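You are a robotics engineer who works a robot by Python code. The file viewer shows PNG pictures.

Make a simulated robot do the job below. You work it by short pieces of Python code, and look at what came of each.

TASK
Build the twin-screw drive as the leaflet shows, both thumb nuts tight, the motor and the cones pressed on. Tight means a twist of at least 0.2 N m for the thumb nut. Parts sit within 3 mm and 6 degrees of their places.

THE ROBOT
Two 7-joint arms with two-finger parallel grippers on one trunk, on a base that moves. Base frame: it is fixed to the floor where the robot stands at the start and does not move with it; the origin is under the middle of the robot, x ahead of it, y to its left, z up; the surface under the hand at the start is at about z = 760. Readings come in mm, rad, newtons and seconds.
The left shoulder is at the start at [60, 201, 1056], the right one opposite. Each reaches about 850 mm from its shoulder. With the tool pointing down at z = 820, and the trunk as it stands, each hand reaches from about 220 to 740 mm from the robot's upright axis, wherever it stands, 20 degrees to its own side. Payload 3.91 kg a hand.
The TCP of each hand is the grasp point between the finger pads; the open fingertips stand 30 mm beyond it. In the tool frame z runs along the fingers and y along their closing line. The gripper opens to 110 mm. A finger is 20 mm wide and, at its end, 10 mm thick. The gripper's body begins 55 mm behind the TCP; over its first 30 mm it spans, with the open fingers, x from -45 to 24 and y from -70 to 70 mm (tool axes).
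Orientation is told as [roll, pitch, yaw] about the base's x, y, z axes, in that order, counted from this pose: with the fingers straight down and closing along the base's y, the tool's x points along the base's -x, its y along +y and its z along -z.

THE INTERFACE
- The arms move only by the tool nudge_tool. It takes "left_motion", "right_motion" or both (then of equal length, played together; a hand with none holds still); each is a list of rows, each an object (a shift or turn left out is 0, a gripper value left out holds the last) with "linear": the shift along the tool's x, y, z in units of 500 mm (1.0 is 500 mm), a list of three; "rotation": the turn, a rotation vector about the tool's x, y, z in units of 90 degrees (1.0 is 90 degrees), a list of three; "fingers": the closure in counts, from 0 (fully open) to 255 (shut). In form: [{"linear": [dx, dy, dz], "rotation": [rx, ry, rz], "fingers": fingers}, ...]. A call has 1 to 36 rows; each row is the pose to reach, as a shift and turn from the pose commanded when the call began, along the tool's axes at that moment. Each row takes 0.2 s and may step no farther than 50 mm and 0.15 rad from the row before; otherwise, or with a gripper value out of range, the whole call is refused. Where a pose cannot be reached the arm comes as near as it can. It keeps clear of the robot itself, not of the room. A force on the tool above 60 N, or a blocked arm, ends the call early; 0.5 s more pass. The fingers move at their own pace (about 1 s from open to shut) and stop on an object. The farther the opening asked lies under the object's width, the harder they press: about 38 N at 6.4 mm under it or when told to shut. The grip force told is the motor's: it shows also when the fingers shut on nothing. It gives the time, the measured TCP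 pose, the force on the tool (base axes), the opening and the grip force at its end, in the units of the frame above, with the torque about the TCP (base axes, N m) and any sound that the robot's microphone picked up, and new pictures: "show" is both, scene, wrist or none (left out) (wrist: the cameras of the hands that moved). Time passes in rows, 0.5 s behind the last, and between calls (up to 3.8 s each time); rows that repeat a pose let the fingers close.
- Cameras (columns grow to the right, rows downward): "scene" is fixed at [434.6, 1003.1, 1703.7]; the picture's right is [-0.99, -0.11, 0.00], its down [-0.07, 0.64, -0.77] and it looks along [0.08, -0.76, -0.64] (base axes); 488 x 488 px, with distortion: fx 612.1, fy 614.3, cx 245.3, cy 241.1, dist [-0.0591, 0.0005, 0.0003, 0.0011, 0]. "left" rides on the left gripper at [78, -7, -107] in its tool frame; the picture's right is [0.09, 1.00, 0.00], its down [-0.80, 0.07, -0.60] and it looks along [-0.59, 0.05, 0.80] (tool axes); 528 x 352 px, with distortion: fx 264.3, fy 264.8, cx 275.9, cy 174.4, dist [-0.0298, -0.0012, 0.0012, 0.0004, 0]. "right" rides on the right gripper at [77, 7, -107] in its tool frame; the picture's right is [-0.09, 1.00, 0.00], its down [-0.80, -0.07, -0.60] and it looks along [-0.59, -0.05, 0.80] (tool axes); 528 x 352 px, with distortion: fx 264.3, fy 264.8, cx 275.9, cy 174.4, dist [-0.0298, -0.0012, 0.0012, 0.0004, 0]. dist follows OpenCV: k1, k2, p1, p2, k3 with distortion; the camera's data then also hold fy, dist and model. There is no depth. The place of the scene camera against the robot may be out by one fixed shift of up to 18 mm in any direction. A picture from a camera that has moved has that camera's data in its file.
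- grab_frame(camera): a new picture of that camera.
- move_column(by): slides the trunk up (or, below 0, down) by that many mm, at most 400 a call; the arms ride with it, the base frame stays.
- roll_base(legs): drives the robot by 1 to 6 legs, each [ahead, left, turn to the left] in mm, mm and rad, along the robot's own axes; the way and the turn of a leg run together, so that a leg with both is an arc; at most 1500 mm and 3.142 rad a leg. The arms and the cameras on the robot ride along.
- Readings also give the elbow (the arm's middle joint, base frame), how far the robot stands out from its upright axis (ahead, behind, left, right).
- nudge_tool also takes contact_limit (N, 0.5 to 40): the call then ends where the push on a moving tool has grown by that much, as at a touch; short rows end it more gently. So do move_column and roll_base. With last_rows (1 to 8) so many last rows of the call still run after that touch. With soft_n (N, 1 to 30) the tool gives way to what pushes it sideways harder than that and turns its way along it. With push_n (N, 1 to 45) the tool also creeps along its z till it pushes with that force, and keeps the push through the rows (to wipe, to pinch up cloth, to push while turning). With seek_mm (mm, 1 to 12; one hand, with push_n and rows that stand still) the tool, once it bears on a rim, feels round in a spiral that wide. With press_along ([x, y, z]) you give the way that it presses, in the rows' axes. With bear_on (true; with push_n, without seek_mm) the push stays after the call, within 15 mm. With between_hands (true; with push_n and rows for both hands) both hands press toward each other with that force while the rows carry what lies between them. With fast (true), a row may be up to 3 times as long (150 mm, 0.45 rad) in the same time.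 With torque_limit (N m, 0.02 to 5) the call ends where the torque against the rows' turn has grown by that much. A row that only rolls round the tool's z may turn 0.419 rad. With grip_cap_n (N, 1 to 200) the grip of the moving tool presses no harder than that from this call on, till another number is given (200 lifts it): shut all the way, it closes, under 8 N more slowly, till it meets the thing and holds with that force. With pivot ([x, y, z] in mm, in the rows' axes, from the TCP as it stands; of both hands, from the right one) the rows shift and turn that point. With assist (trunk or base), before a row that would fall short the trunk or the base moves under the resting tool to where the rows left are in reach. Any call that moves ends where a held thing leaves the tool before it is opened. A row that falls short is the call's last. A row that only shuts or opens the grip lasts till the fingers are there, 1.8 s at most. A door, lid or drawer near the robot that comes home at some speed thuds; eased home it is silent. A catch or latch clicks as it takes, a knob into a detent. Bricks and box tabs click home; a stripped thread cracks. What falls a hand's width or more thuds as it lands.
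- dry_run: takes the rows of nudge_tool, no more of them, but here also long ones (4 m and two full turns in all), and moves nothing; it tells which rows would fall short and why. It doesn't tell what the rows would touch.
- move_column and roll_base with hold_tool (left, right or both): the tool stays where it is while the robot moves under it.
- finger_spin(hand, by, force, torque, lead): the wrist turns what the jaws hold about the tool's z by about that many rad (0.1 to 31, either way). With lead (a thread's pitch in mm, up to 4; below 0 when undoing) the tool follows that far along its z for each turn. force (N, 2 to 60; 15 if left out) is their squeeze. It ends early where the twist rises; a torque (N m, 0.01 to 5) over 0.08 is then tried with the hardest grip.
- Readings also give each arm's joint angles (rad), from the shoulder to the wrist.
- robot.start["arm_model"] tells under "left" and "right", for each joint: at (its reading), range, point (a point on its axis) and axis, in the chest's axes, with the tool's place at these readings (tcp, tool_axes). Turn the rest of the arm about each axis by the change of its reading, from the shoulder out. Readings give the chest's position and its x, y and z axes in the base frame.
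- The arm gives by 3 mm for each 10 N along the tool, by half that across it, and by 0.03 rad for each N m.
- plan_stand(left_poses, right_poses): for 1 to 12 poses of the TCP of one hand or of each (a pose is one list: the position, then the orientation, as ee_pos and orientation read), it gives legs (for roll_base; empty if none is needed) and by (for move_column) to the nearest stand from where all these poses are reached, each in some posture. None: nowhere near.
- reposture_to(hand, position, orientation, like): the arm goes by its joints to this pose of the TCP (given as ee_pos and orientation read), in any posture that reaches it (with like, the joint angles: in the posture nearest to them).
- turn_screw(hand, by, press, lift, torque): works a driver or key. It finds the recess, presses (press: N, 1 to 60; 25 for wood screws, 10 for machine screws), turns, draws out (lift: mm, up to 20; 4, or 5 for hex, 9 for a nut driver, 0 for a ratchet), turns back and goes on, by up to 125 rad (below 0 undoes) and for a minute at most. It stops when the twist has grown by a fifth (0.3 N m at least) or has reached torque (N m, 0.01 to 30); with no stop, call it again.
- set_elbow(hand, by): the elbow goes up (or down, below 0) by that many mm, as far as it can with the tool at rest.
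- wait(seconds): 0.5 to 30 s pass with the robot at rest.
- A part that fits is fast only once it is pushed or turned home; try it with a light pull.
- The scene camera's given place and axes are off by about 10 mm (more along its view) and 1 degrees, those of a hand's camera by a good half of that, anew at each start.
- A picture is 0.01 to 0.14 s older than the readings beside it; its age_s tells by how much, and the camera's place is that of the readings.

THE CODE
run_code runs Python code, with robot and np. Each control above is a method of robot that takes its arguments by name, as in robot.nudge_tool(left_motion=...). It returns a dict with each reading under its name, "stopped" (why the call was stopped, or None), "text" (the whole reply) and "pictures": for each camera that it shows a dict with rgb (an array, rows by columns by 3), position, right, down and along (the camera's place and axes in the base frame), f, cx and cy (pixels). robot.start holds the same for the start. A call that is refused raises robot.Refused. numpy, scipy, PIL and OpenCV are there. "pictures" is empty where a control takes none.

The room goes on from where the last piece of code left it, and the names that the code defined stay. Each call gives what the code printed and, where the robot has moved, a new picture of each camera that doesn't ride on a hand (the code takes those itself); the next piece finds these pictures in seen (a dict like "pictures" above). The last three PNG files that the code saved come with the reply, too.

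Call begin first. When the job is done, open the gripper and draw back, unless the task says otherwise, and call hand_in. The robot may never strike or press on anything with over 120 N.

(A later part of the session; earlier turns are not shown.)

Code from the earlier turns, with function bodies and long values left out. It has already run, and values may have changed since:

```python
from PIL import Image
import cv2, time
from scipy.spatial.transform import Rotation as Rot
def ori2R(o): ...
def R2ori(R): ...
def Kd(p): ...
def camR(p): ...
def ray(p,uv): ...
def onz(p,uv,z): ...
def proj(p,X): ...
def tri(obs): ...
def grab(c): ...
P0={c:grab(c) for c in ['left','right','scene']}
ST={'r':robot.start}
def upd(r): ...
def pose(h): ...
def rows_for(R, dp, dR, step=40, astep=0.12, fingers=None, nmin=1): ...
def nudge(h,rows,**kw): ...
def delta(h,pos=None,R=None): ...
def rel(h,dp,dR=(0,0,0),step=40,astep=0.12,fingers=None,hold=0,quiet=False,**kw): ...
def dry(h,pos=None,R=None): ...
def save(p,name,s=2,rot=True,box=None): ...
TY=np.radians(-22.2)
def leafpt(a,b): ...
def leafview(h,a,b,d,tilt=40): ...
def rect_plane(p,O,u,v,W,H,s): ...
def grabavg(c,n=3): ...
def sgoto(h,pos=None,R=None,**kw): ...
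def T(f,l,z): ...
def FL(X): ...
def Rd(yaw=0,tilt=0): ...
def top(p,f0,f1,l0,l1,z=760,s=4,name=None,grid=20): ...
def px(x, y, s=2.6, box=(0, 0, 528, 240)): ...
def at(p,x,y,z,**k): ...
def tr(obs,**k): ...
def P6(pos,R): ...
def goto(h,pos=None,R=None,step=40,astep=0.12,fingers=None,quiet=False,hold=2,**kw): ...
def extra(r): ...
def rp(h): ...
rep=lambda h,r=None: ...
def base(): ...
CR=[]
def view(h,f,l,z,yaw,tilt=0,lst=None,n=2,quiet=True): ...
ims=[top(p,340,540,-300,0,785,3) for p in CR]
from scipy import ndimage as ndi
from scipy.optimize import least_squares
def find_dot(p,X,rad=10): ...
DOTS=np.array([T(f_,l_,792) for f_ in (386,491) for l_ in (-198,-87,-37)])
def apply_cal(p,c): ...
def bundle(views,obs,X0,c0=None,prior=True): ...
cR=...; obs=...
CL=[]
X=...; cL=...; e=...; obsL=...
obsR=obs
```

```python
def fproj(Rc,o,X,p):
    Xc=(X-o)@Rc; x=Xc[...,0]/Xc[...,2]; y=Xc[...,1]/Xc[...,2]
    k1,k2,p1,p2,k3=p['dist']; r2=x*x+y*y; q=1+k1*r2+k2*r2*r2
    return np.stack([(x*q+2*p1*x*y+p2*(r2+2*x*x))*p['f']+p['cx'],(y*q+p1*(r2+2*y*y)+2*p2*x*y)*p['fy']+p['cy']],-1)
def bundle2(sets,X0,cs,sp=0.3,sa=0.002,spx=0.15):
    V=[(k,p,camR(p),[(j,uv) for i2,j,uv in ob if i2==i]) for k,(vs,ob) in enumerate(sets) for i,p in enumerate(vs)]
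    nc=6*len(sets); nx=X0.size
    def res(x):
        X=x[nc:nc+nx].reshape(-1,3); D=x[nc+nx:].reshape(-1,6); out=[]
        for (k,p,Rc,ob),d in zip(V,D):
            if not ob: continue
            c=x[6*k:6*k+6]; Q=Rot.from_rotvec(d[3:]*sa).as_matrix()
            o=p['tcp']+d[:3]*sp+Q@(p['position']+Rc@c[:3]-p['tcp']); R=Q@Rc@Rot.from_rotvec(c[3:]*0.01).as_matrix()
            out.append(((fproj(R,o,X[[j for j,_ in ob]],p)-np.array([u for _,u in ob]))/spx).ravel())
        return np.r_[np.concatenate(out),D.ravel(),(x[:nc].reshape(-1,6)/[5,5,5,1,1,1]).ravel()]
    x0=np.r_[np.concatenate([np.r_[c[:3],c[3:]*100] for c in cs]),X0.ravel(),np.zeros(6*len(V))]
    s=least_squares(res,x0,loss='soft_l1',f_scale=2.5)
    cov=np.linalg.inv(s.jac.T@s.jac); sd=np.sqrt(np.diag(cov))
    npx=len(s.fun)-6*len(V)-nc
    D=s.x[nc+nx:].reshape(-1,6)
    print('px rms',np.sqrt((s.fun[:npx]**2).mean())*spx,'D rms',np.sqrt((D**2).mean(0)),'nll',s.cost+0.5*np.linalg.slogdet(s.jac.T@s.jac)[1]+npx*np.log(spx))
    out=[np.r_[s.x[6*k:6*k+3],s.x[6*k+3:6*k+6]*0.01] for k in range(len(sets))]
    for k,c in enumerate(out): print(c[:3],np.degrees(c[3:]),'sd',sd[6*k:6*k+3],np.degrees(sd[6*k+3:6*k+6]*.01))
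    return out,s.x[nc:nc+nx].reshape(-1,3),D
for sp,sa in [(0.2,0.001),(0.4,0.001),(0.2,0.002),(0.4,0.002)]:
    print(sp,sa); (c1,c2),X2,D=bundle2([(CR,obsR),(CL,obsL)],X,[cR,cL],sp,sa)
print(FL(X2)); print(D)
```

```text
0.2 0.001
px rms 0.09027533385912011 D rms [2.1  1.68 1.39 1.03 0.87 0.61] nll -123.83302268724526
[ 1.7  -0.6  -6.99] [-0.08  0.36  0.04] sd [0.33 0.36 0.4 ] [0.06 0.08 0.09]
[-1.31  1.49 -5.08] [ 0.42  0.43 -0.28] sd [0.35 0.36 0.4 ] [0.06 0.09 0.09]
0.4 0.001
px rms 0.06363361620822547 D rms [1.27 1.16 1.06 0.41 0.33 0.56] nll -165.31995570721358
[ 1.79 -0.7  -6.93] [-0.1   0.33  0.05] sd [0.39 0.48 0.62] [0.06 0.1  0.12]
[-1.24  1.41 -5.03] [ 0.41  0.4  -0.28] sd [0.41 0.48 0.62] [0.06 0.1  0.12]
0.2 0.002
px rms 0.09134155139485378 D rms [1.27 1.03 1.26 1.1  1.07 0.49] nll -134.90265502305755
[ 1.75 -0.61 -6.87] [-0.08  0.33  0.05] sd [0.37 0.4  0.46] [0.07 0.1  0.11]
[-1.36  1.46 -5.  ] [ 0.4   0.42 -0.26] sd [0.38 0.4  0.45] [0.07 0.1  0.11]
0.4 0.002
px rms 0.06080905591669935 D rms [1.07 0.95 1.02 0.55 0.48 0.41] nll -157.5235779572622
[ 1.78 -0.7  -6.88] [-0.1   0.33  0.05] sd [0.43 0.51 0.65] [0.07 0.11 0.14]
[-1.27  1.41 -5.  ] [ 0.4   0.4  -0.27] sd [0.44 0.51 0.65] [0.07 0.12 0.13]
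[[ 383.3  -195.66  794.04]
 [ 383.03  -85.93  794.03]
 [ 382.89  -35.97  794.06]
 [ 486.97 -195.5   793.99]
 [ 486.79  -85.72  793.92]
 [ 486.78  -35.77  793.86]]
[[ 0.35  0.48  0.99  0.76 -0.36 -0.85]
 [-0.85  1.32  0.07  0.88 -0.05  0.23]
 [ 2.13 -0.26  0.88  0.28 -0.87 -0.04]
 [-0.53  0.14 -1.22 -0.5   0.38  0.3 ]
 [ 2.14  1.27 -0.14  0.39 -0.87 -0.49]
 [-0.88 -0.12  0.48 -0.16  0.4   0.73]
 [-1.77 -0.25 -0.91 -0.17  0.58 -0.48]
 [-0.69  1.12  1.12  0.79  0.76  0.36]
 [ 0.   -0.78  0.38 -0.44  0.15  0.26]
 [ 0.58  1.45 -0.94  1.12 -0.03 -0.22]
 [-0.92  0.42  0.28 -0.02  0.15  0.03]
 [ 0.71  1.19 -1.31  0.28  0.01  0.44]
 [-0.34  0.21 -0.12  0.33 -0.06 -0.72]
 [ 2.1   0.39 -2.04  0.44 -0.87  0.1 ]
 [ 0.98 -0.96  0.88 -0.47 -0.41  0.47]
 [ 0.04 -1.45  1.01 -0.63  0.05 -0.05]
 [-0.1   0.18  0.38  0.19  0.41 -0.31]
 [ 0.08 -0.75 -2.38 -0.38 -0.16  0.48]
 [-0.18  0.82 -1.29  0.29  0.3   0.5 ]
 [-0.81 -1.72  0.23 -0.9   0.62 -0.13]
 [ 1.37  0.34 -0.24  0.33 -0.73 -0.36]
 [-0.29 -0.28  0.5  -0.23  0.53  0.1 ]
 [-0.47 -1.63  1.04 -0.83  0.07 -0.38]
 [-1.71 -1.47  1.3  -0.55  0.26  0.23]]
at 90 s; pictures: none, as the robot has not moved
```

```python
(c1,c2),X2,D=bundle2([(CR,obsR),(CL,obsL)],X,[cR,cL],0.5,0.001,0.08)
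CAL={'right':c1,'left':c2}
# camera in tool frame (nominal, as used by the robot)
TC={}
for h,vs in (('right',CR),('left',CL)):
    os_=np.array([p['R'].T@(p['position']-p['tcp']) for p in vs]); Rs=Rot.from_matrix(np.array([p['R'].T@camR(p) for p in vs]))
    Rm=Rs.mean().as_matrix(); print(h,os_.mean(0),os_.std(0),(Rs*Rs.mean().inv()).as_rotvec().std(0)*1000)
    c=CAL[h]; TC[h]=(os_.mean(0)+Rm@c[:3],Rm@Rot.from_rotvec(c[3:]).as_matrix()); print(TC[h])
def shot(h,n=2):
    p=grabavg(h,n); q=apply_cal(p,CAL[h]); o,Rm=TC[h]
    q['R']=camR(q)@Rm.T; q['tcp']=q['position']-q['R']@o; q['hand']=h; q['width']=ST['r'][h+'_width']; return q
def toolcam(p):
    q=dict(p); o,Rm=TC[p['hand']]; q['position']=o; q['right'],q['down'],q['along']=Rm.T; return q
def overlay(p,name,curves,center,half=(50,40),s=10,rot=True,gamma=1.0,ret=False):
    # curves: list of (Nx3 points, colour); center: 3D point or pixel
    c=proj(p,center) if len(center)==3 else np.array(center,float)
    W,H=int(2*half[0]*s),int(2*half[1]*s); sg=-1 if rot else 1
    M=np.array([[sg*s,0,W/2-sg*s*c[0]],[0,sg*s,H/2-sg*s*c[1]]],float)
    a=cv2.warpAffine(p['rgb'],M,(W,H),flags=cv2.INTER_CUBIC)
    if gamma!=1: a=(255*(a/255.)**gamma).astype('u1')
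    for pts,col in curves:
        uv=proj(p,pts).reshape(-1,2)@M[:,:2].T+M[:,2]
        if len(uv)==1: cv2.drawMarker(a,tuple(np.round(uv[0]).astype(int).tolist()),col,cv2.MARKER_CROSS,9,1)
        elif len(uv)>20:
            for u in uv: cv2.circle(a,(int(u[0]*16),int(u[1]*16)),18,col,-1,cv2.LINE_AA,4)
        else: cv2.polylines(a,[np.round(uv*16).astype('i4')],False,col,1,cv2.LINE_AA,4)
    if name: Image.fromarray(a).save(name+'.png')
    return a
def circ(c,r,n=36,ax=None):
    t=np.linspace(0,2*np.pi,n,endpoint=False); u,v=(np.array([1.,0,0]),np.array([0,1.,0])) if ax is None else ax
    return np.array(c,float)+r*(np.outer(np.cos(t),u)+np.outer(np.sin(t),v))
def w2c(w): return int(round(np.clip(255*(1-w/110),0,255)))
def grip(h,w,n=1,quiet=False,**kw):
    r=nudge(h,[{'fingers':w2c(w)}]*n,**kw)
    if not quiet: rp(h)
    return r
goto('left',T(420,-60,950),Rd(0,0),quiet=True)
grip('left',20); grip('right',20)
ims=[]
for h in ('left','right'):
    p=toolcam(shot(h)); w=p['width']/2
    cur=[(np.array([[10,s*w,-20],[10,s*w,30],[-10,s*w,30],[-10,s*w,-20]]),(255,255,0)) for s in (1,-1)]+[(np.array([[10,s*w,30],[10,s*(w+10),30]]),(0,255,255)) for s in (1,-1)]+[(np.array([[0,0,30.]]),(255,0,0)),(np.array([[0,0,0.]]),(255,0,0))]
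    overlay(p,h,cur,[0,0,10],(60,50),9,gamma=0.6)
```

```text
px rms 0.05090609331438679 D rms [1.07 1.03 1.02 0.37 0.37 0.77] nll -209.01039314720106
[ 1.84 -0.82 -6.9 ] [-0.12  0.32  0.06] sd [0.32 0.5  0.71] [0.04 0.08 0.11]
[-1.22  1.38 -5.02] [ 0.4   0.39 -0.26] sd [0.34 0.49 0.71] [0.04 0.09 0.11]
right [  76.69    7.05 -107.3 ] [1.01 1.06 0.77] [1.14 1.93 0.87]
(array([  81.27,    9.31, -112.36]), array([[-0.09, -0.8 , -0.59],
       [ 1.  , -0.07, -0.05],
       [-0.  , -0.6 ,  0.8 ]]))
left [  77.56   -6.36 -106.4 ] [0.77 1.09 0.65] [1.07 1.64 1.15]
(array([  79.32,   -7.74, -111.25]), array([[ 0.1 , -0.8 , -0.59],
       [ 1.  ,  0.08,  0.06],
       [-0.  , -0.59,  0.81]]))
left t 92.5 fl [419.86 -60.44 950.3 ] rpy [0.34 0.11 0.2 ] F [ 0.37 -0.39  0.  ] T [-0.01 -0.02 -0.02] w 19.5 gf 0.1 stop None left_mean force: [0.19, -0.2, -0.12] | right_mean force: [-0.02, 0.11, -0.17]
right t 94.5 fl [ 400.97 -468.31 1037.7 ] rpy [0.29 0.11 0.31] F [0.13 0.48 0.8 ] T [0.01 0.01 0.01] w 19.6 gf 0.0 stop None left_mean force: [0.23, 0.03, 0.05] | right_mean force: [0.11, 0.01, 0.01]
at 95 s; pictures: scene, left.png, right.png
```

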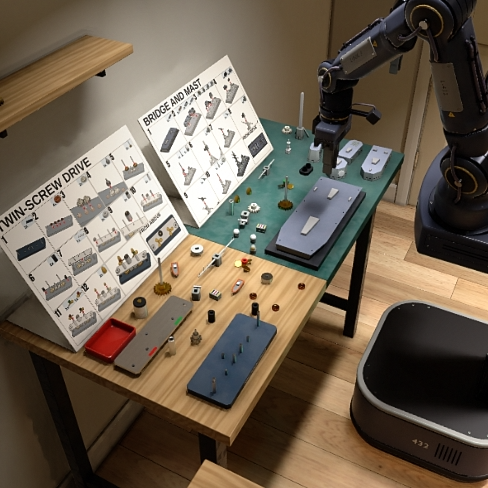

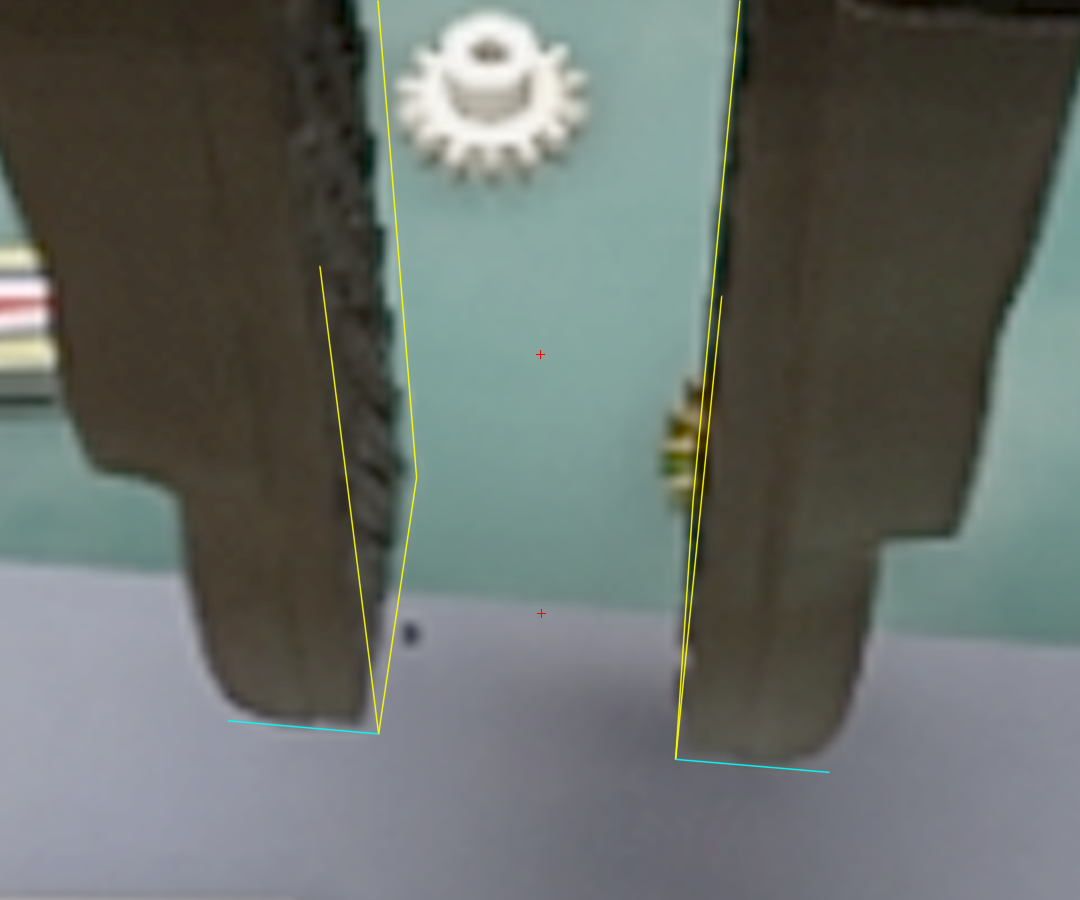

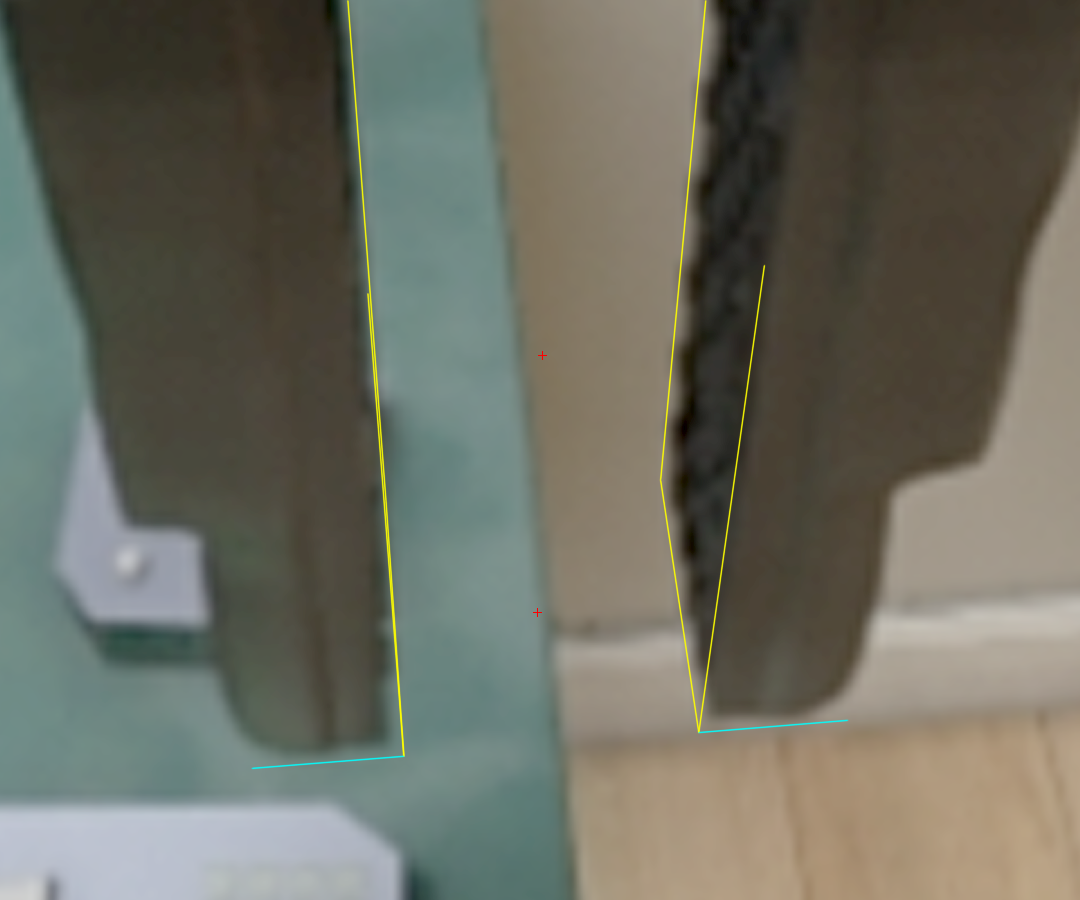

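```python
TC['left'][0][1]=-8.2
goto('left',T(400,20,1020),Rd(0,0),quiet=True,fingers=0)
def view(h,f,l,z,yaw=0,tilt=0,lst=None,n=2,quiet=True,**kw):
    r=sgoto(h,T(f,l,z),Rd(yaw,tilt),quiet=quiet,hold=3,**kw)
    if r is None: return None
    p=shot(h,n)
    if lst is not None: lst.append(p)
    return p
grip('right',110,quiet=True)
pa=view('right',700,-470,970,0,0)
pb=view('right',740,-450,970,45,0)
save(pa,'a',2.6,box=(0,0,528,240)); save(pb,'b',2.6,box=(0,0,528,240))
Image.fromarray(np.hstack([top(pa,620,840,-500,-300,765,3.5),top(pb,620,840,-500,-300,765,3.5)])).save('c.png')
```

```text
at 102 s; pictures: scene, a.png, b.png, c.png
```

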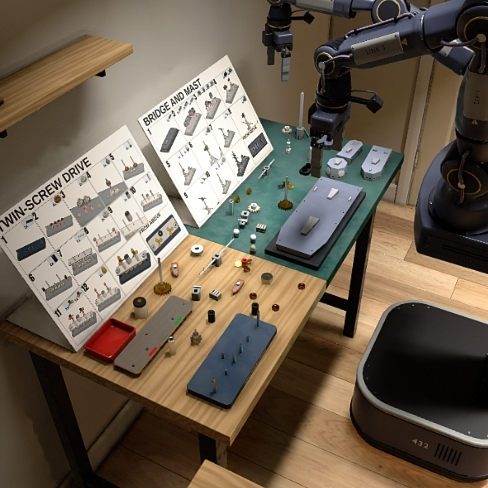

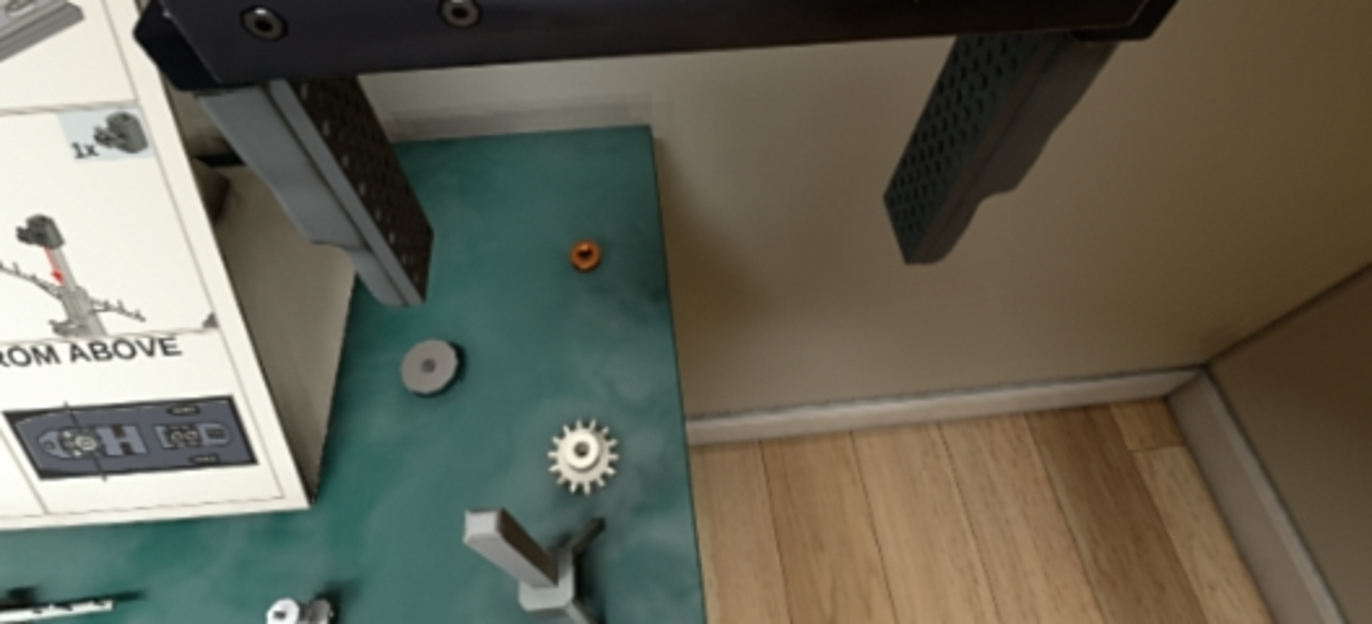

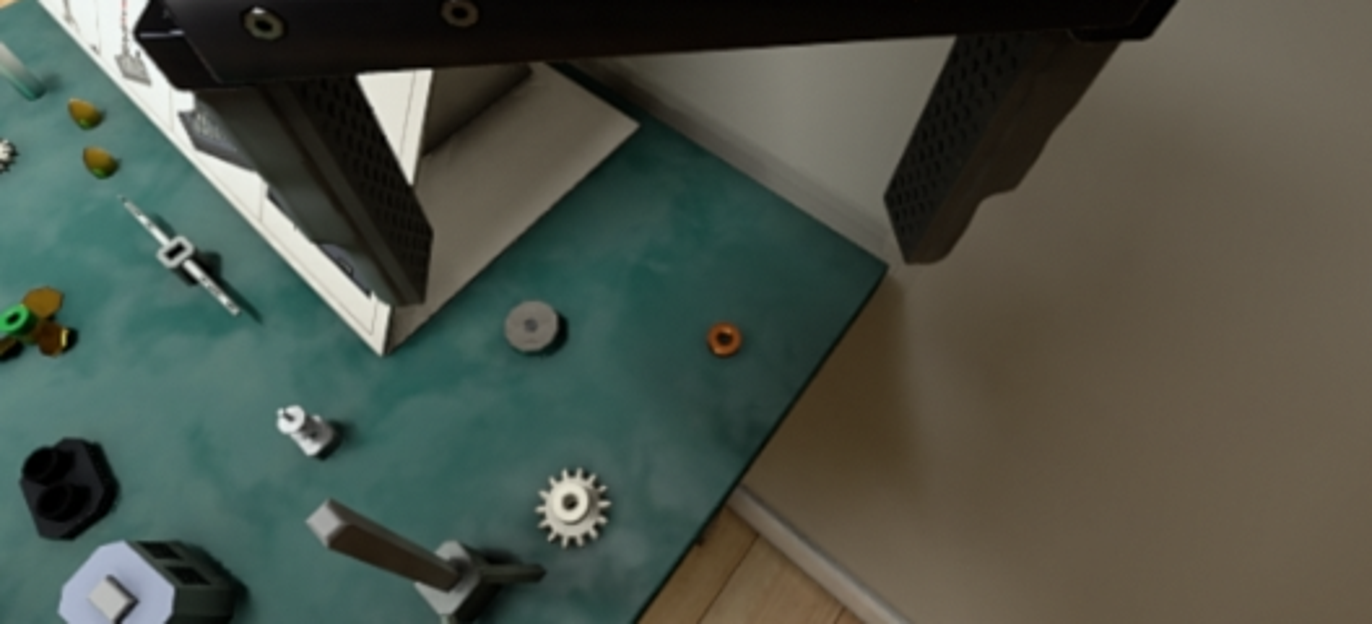

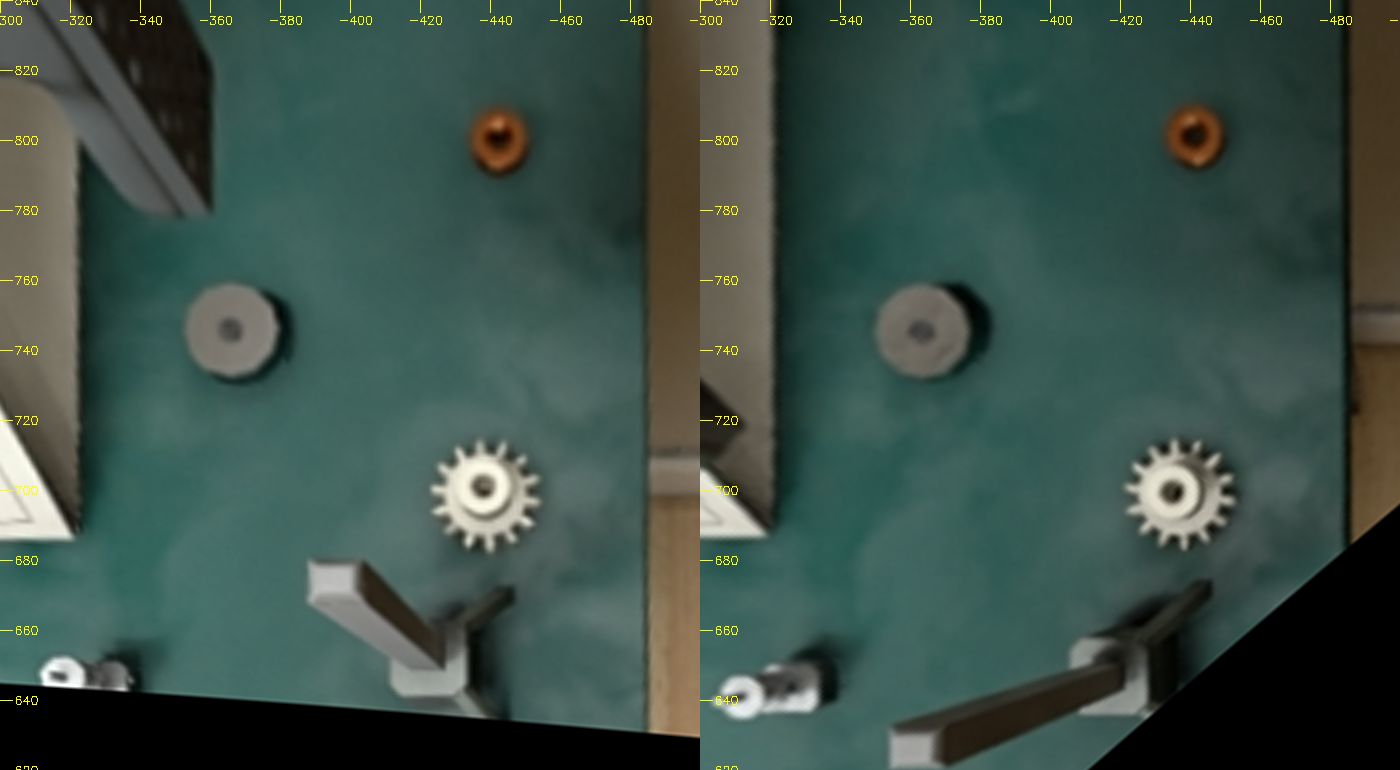

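```python
for n,u,v in [('washer',(585,253),(724,338)),('nut',(428,365),(531,325)),('idlerhub',(581,450),(569,501)),('mast',(482,526),(327,520)),('tabcorner',(649,126),(887,265)),('leafcorner',(308,507),(385,355))]:
    print(n,tr([(pa,*u),(pb,*v)]))
save(seen['scene'],'a',4,rot=False,box=(240,0,488,200))
p=grab('scene'); save(P0['scene'],'b',5,rot=False,box=(220,0,400,200))
save(grab('left'),'c',2.5)
```

```text
washer (array([ 799.7 , -442.17,  767.75]), np.float64(0.5))
nut (array([ 743.22, -367.53,  772.69]), np.float64(0.5))
idlerhub (array([ 697.93, -438.08,  777.74]), np.float64(1.0))
mast (array([ 649.22, -424.67,  905.39]), np.float64(1.5))
tabcorner (array([ 891.43, -483.14,  758.6 ]), np.float64(0.8))
leafcorner (array([ 688.31, -316.46,  757.23]), np.float64(0.5))
at 102 s; pictures: a.png, b.png, c.png
```

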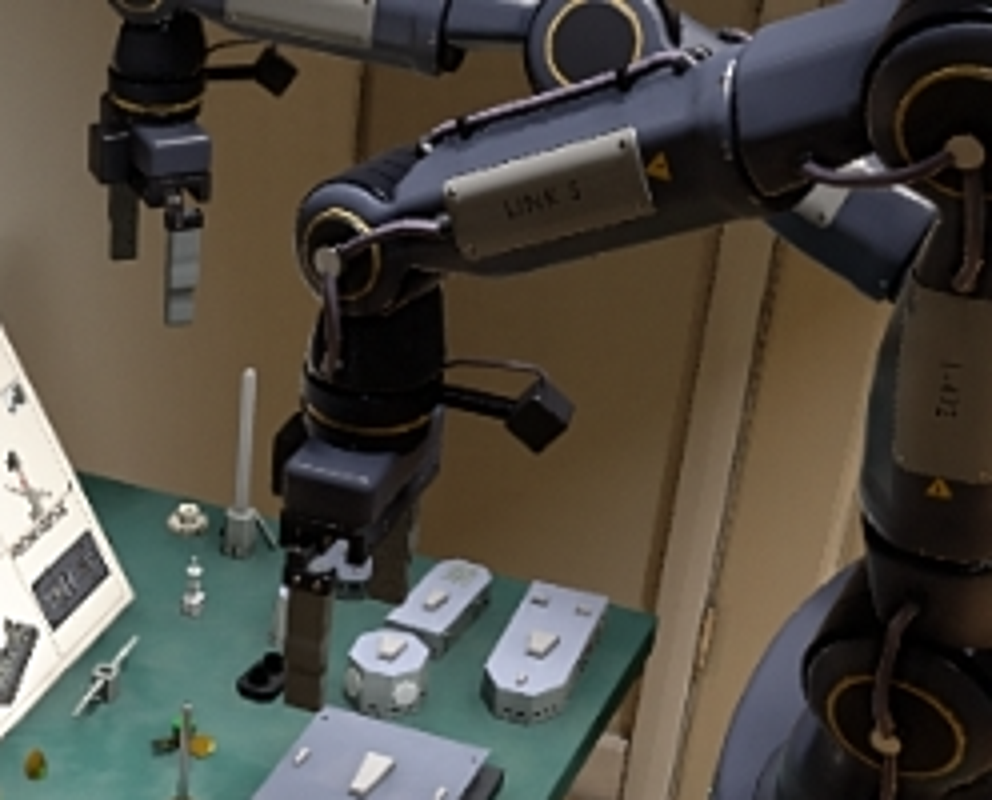

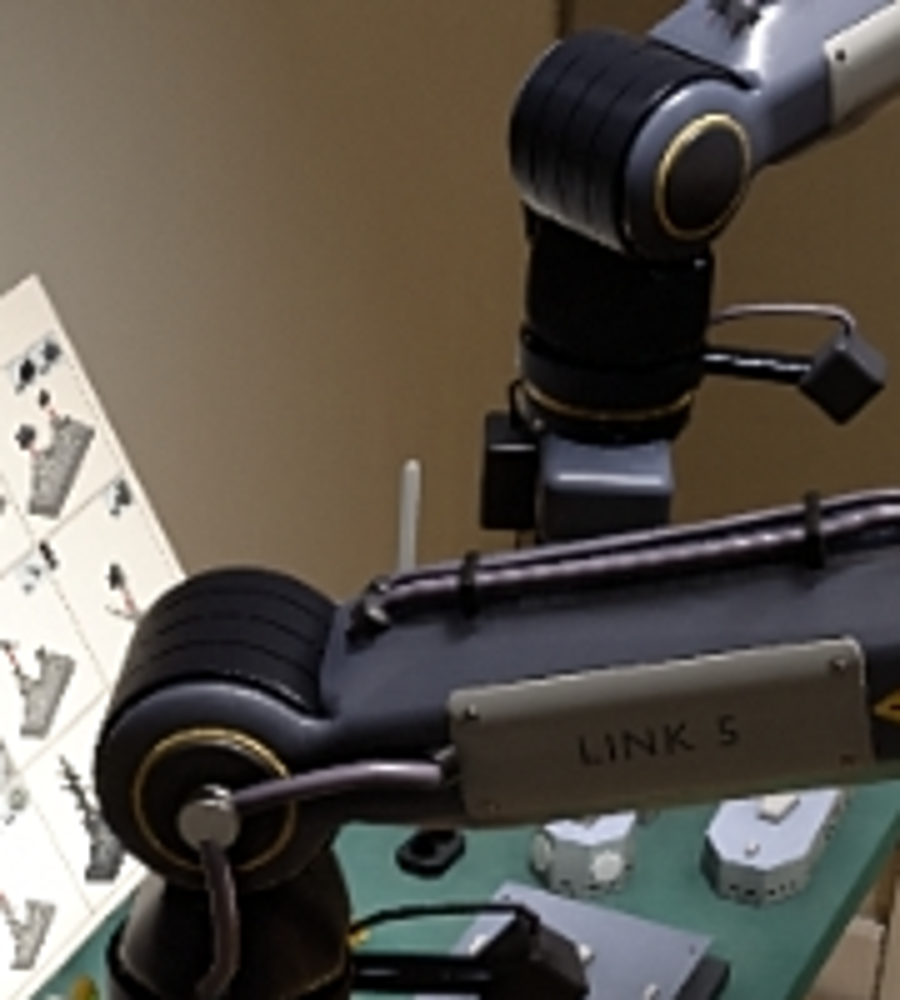

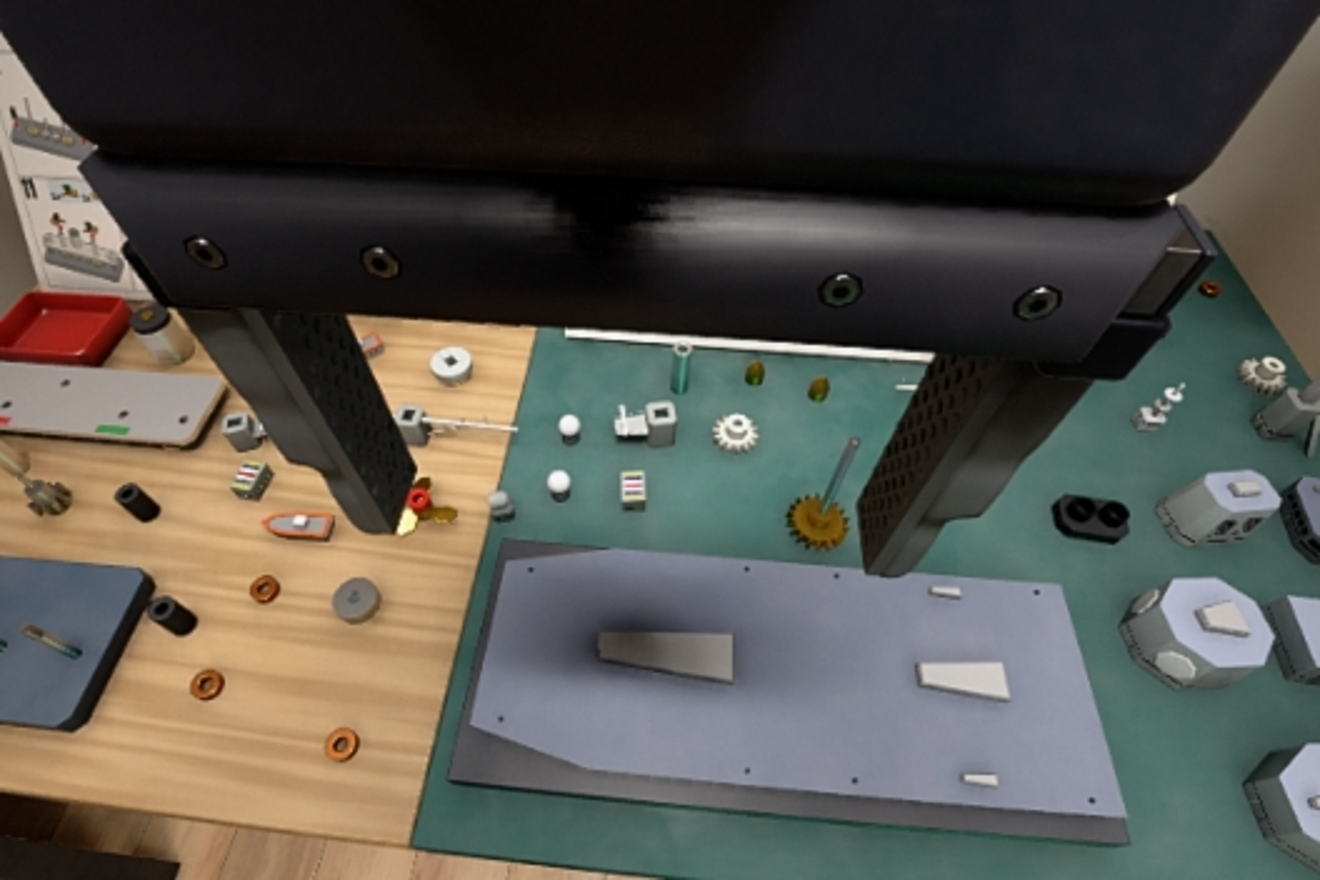

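```python
view('right',640,-430,990,0,0)
p=view('right',560,-200,960,0,0)
top(p,490,700,-360,20,765,3.5,'a')
grip('right',20,quiet=True)
goto('right',T(595,-290,900),Rd(0,0),quiet=True)
p=shot('right'); top(p,530,680,-380,-200,765,5,'b')
```

```text
SHORT [-1.42 -6.18 -0.2 ] left_mean force: [-0.06, 0.05, 0.15] | right_mean force: [0.21, -0.62, -0.01]
at 109 s; pictures: scene, a.png, b.png
```

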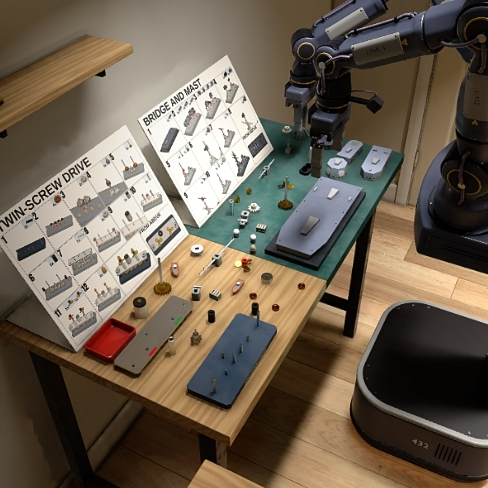

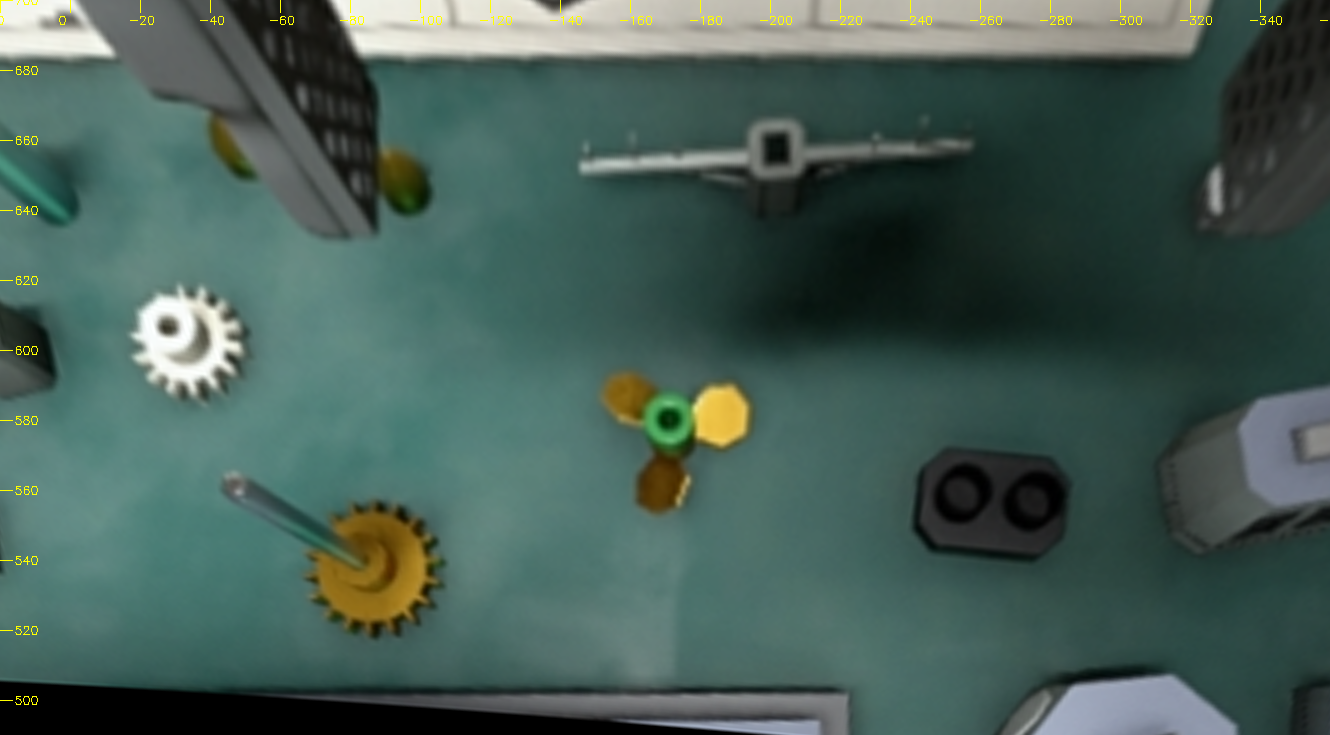

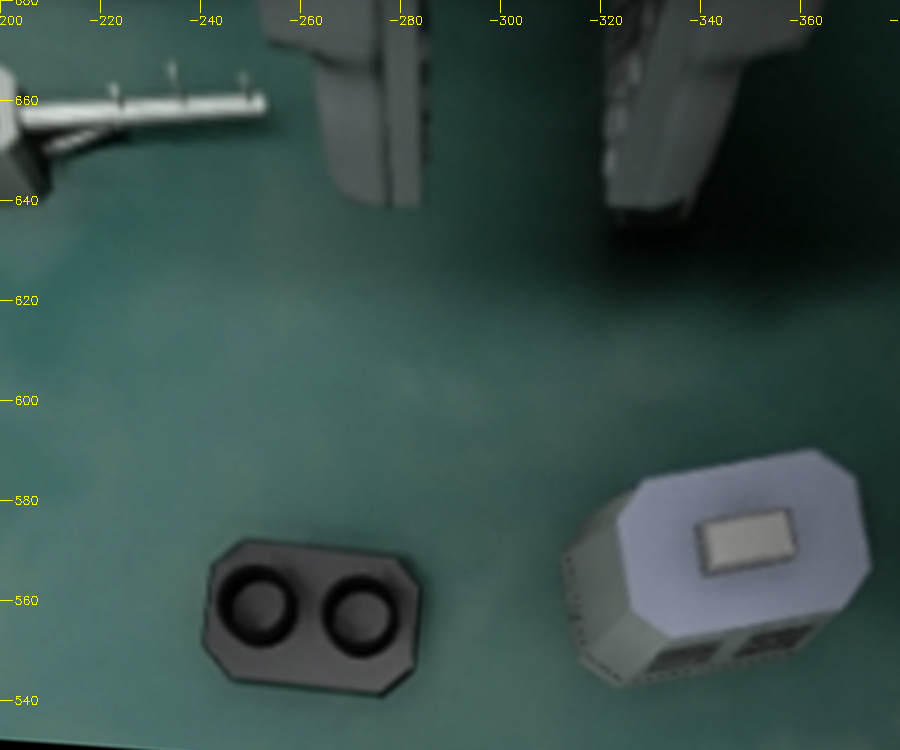

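```python
def fine(h,pos,R,tol=1.2,n=3,**kw):
    for i in range(n):
        goto(h,pos,R,quiet=True,**kw)
        _,dp,dR=delta(h,pos,R)
        if np.linalg.norm(dp)<tol*1.5 and np.linalg.norm(dR)<0.005: break
def down(h,d,lim=3,step=2.0,quiet=False,dirv=(0,0,-1),**kw):
    n=int(np.ceil(d/step)); n=min(n,34)
    rows=rows_for(pose(h)[1],np.array(dirv,float)*d,np.zeros(3),nmin=n); rows+=[rows[-1]]
    r=nudge(h,rows,contact_limit=lim,**kw)
    if not quiet: rp(h)
    return r
def zs(h):
    p=shot(h,1); return FL(p['tcp'])
fine('right',T(608,-258,830),Rd(0,0)); rp('right'); print(zs('right'))
fine('right',T(608,-258,800),Rd(0,0)); rp('right'); print(zs('right'))
r=down('right',16,4,1.0); print(r['text']); print(zs('right'))
r=upd(robot.wait(seconds=0.5)); rp('right'); print(zs('right'))
rel('right',[0,0,30],hold=2); print(zs('right'))
```

```text
right t 111.7 fl [ 608.38 -257.73  831.5 ] rpy [0.06 0.   0.2 ] F [-0.18 -0.61  0.3 ] T [ 0.01 -0.02 -0.01] w 20.0 gf 0.1 stop None left_mean force: [0.02, 0.0, 0.05] | right_mean force: [0.29, 0.22, 0.03]
[ 608.57 -257.44  829.46]
right t 113.8 fl [ 609.32 -256.6   798.9 ] rpy [-0.06  0.29 -0.09] F [-0.3  0.2  0.1] T [-0.01 -0.01  0.01] w 20.0 gf 0.0 stop None left_mean force: [-0.05, 0.1, 0.17] | right_mean force: [-0.08, 0.04, 0.32]
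[ 609.74 -256.77  799.09]
right t 116.5 fl [ 609.99 -257.18  789.8 ] rpy [-0.06  0.29 -0.09] F [-0.39 -0.37  0.4 ] T [-0.01  0.01  0.01] w 20.0 gf 0.0 stop stopped in row 11 (right hand): the force on the tool changed by as much as was asked; the commanded pose now lies on the row's line, as far along as the tool got stopped in row 11 (right hand): the force on the tool changed by as much as was asked; the commanded pose now lies on the row's line, as far along as the tool got
time_s: 116.5
left_ee_pos: [378.5, -129.6, 1021.6]
left_orientation: [-0.001, 0.0, -0.386]
left_contact_force: [0.2, 0.0, 0.5]
left_torque: [0.0, 0.01, 0.02]
left_width: 109.6
left_finger_force: 0.2
left_joint angles: [-0.143, 0.072, -0.096, 2.035, -0.389, 1.084, 0.234]
left_elbow: [149.8, 32.9, 1373.3]
right_ee_pos: [467.6, -468.6, 789.8]
right_orientation: [-0.001, 0.005, -0.389]
right_contact_force: [-0.5, -0.2, 0.4]
right_torque: [-0.01, 0.01, 0.01]
right_width: 20.0
right_finger_force: 0.0
right_joint angles: [-0.314, 1.203, -0.075, 1.223, -0.356, 0.853, 0.546]
right_elbow: [236.6, -505.3, 1202.2]
right joints allow a turn about the tool's z of: [3.142, -3.84]
trunk travel left (down, up): [-499.0, 91.0]
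robot x, y, heading: [-45.5, -232.7, -0.381]
stands out: [619.0, 287.0, 380.0, 290.0]
chest position: [-41.5, -231.4, 1055.0]
chest axes: [[0.9291, -0.3698, -0.002], [0.3698, 0.9291, -0.0007], [0.0021, -0.0001, 1.0]]
stopped in row 11 (right hand): the force on the tool changed by as much as was asked; the commanded pose now lies on the row's line, as far along as the tool got
[ 610.11 -256.34  789.5 ]
right t 117.0 fl [ 610.11 -257.46  789.7 ] rpy [ 0.    0.29 -0.09] F [-0.93  0.7   1.4 ] T [0.06 0.01 0.05] w 20.1 gf 0.5 stop None left_mean force: [-0.08, -0.06, 0.52] | right_mean force: [-0.24, 0.46, 1.0]
[ 610.29 -256.64  789.39]
right t 117.7 fl [ 609.69 -256.98  819.6 ] rpy [-0.06  0.29 -0.09] F [-1.15 -0.36  0.4 ] T [0.01 0.03 0.03] w 20.0 gf 0.0 stop None left_mean force: [-0.05, 0.19, -0.02] | right_mean force: [-0.58, -0.2, 0.94]
[ 609.91 -257.24  819.2 ]
at 118 s; pictures: scene
```

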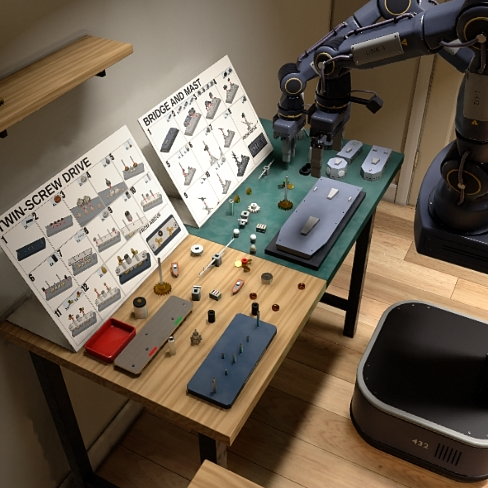

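```python
def extra(r):
    std=('time_s','left_ee_pos','left_orientation','left_contact_force','left_torque','left_width','left_finger_force','left_joint angles','left_elbow','right_ee_pos','right_orientation','right_contact_force','right_torque','right_width','right_finger_force','right_joint angles','right_elbow','trunk travel','robot x, y','stands out','chest ','left joints allow','right joints allow','left_mean','right_mean')
    return ' | '.join(l for l in r['text'].split('\n') if not l.startswith(std))
def rp(h):
    r=ST['r']; o=np.degrees(r[h+'_orientation']); o[2]-=np.degrees(TY); m=r.get(h+'_mean force')
    print(h,'t',r['time_s'],'fl',FL(r[h+'_ee_pos']),'rpy',o,'Fm' if m else 'F',FL(m or r[h+'_contact_force']),'T',FL(r[h+'_torque']),'w',r[h+'_width'],'gf',r[h+'_finger_force'],extra(r))
def samp(img,uv):
    return np.stack([ndi.map_coordinates(img[...,k],[uv[...,1],uv[...,0]],order=1,mode='nearest') for k in range(img.shape[2])],-1)
def fitc(p,c,rs,search=3.0,arc=None,dz=None,free_r=False,n=48):
    # c: centre (base frame) at the circle's height; rs: radii; returns refined centre
    img=np.sqrt(ndi.gaussian_filter(p['rgb'].astype(float),(0.5,0.5,0))+4)
    Rc=camR(p); o=np.array(p['position'],float); c=np.array(c,float)
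    t=np.linspace(0,2*np.pi,n,endpoint=False); d=np.stack([np.cos(t),np.sin(t),0*t],1)
    v=(c-o); v[2]=0; v/=np.linalg.norm(v); cosang=d@v   # +1: far side
    dz=dz or [0]*len(rs); arc=arc or [(-1,1)]*len(rs)
    def score(off,rr):
        s=0
        for r,z,(a0,a1) in zip(rr,dz,arc):
            dd=d[(cosang>=a0)&(cosang<=a1)]
            C=(c+[0,0,z])[None,None]+off[:,None,:]
            A=samp(img,fproj(Rc,o,C+dd*(r+0.45),p)); B=samp(img,fproj(Rc,o,C+dd*(r-0.45),p))
            s=s+np.sqrt(np.linalg.norm(A-B,axis=-1)+0.3).sum(1)
        return s
    best=np.zeros(3); rs=list(rs)
    for sr,st in ((search,0.25),(0.4,0.05),(0.2,0.05)):
        g=np.arange(-sr,sr+1e-6,st); off=np.array([[x,y,0] for x in g for y in g])+best
        best=off[score(off,rs).argmax()]
        if free_r:
            for k in range(len(rs)):
                cand=rs[k]+np.arange(-0.6,0.61,0.05); rs[k]=cand[np.argmax([score(best[None],rs[:k]+[x]+rs[k+1:])[0] for x in cand])]
    return (c+best,np.round(rs,2)) if free_r else c+best
Y=(255,255,0); CY=(0,255,255); RD=(255,0,0); MG=(255,0,255)
goto('right',T(610,-300,980),Rd(0,0),quiet=True)
grip('right',40,quiet=True)
idB=T(698,-438,778)
RB=Rd(25,-10)
def tip2tcp(tip,R): return np.array(tip)-R@np.array([0,0,30.])
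sgoto('right',tip2tcp(idB+[0,0,165],RB),RB,quiet=True)
fine('right',tip2tcp(idB+[0,0,150],RB),RB); rp('right')
p=shot('right'); c,rs=fitc(p,idB,[3.4,7.3],free_r=True); print(FL(c),rs)
overlay(p,'a',[(circ(c,r),RD) for r in rs]+[(circ(c-[0,0,10],16),Y)],c,(40,30),12)
save(p,'b',2.5)
```

```text
right t 123.9 fl [ 702.9  -435.61  955.8 ] rpy [ 0.   10.08 25.12] Fm [ 0.01 -0.18  0.08] T [ 0.01  0.01 -0.02] w 39.9 gf 0.1 
[ 697.24 -438.79  778.  ] [2.8 7. ]
at 124 s; pictures: scene, a.png, b.png
```

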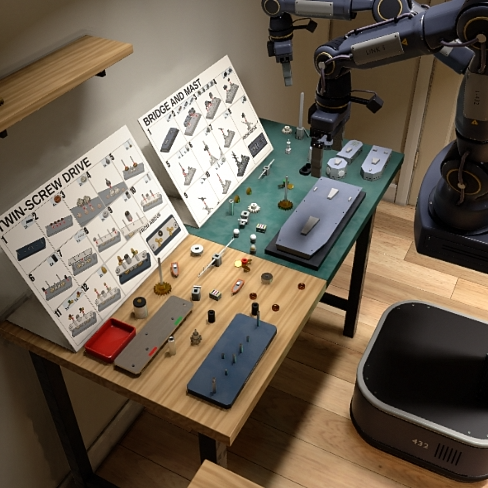

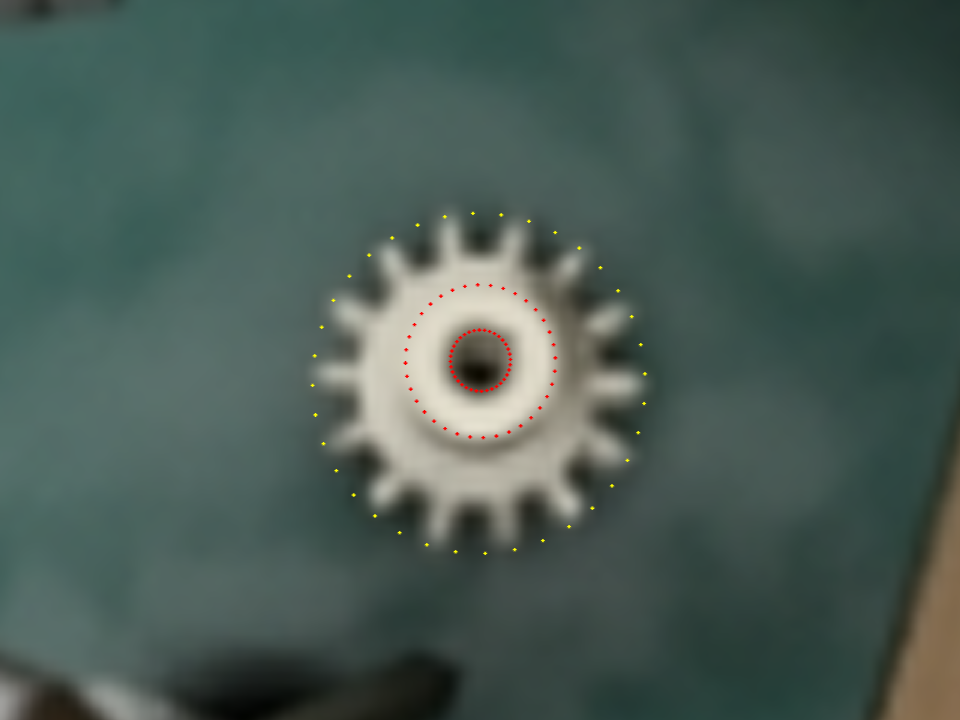

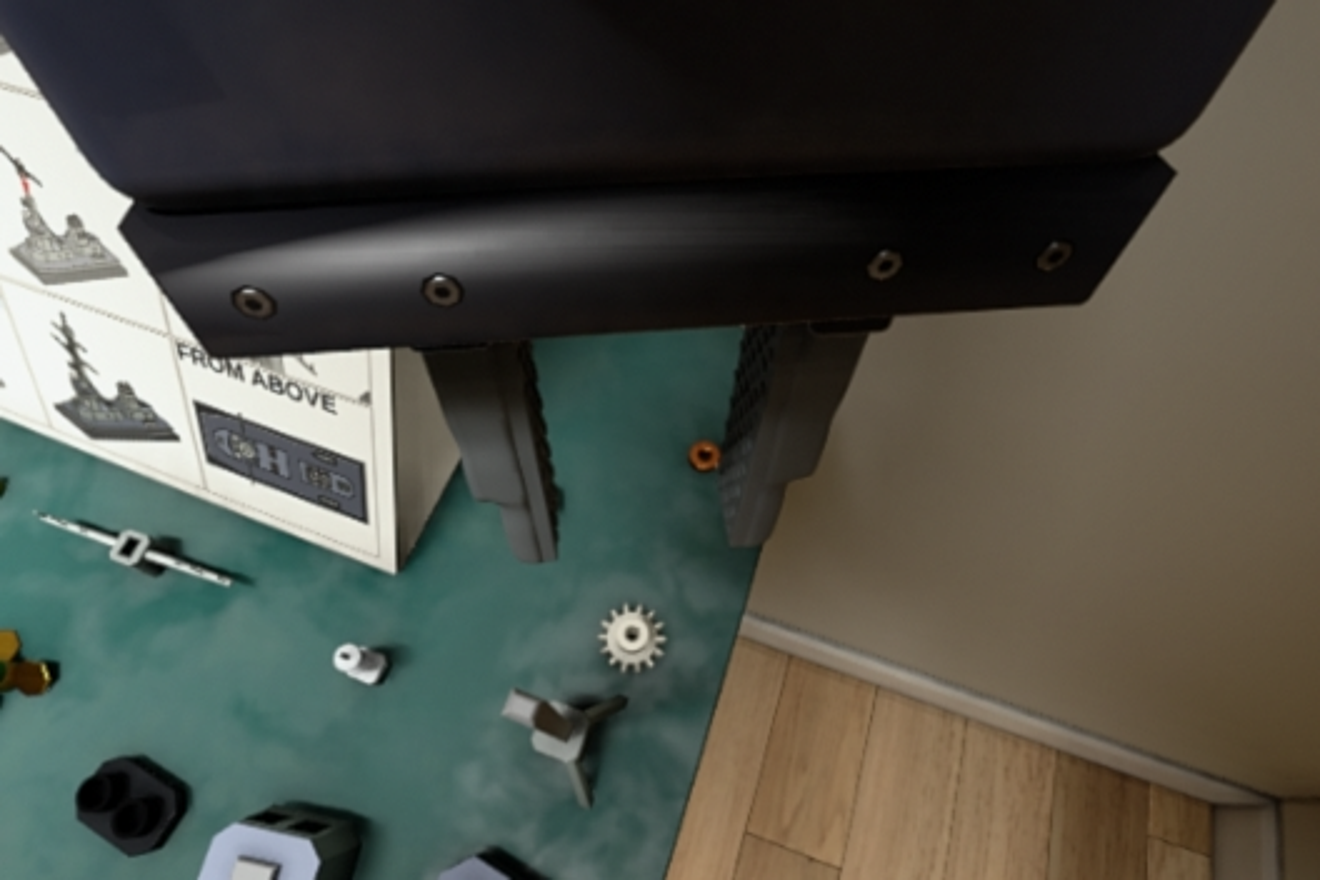

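```python
idB=c.copy()
goto('right',tip2tcp([idB[0],idB[1],850],RB),RB,step=20,quiet=True)
fine('right',tip2tcp([idB[0],idB[1],815],RB),RB,step=10); rp('right')
p=shot('right'); c,rs=fitc(p,idB,[3.0,7.0],free_r=True); print(FL(c),rs)
overlay(p,'a',[(circ(c,r),RD) for r in rs]+[(circ(c-[0,0,10],16),Y),(circ(c-[0,0,10],7),CY),(circ(c-[0,0,18],16),MG)],c,(40,30),12)
save(p,'b',2.5)
```

```text
right t 127.9 fl [ 700.12 -434.37  844.5 ] rpy [ 0.17 10.03 25.01] Fm [0.52 0.47 0.12] T [0.01 0.04 0.02] w 39.9 gf 0.1 
[ 698.35 -439.64  778.  ] [3.2  7.45]
at 128 s; pictures: scene, a.png, b.png
```

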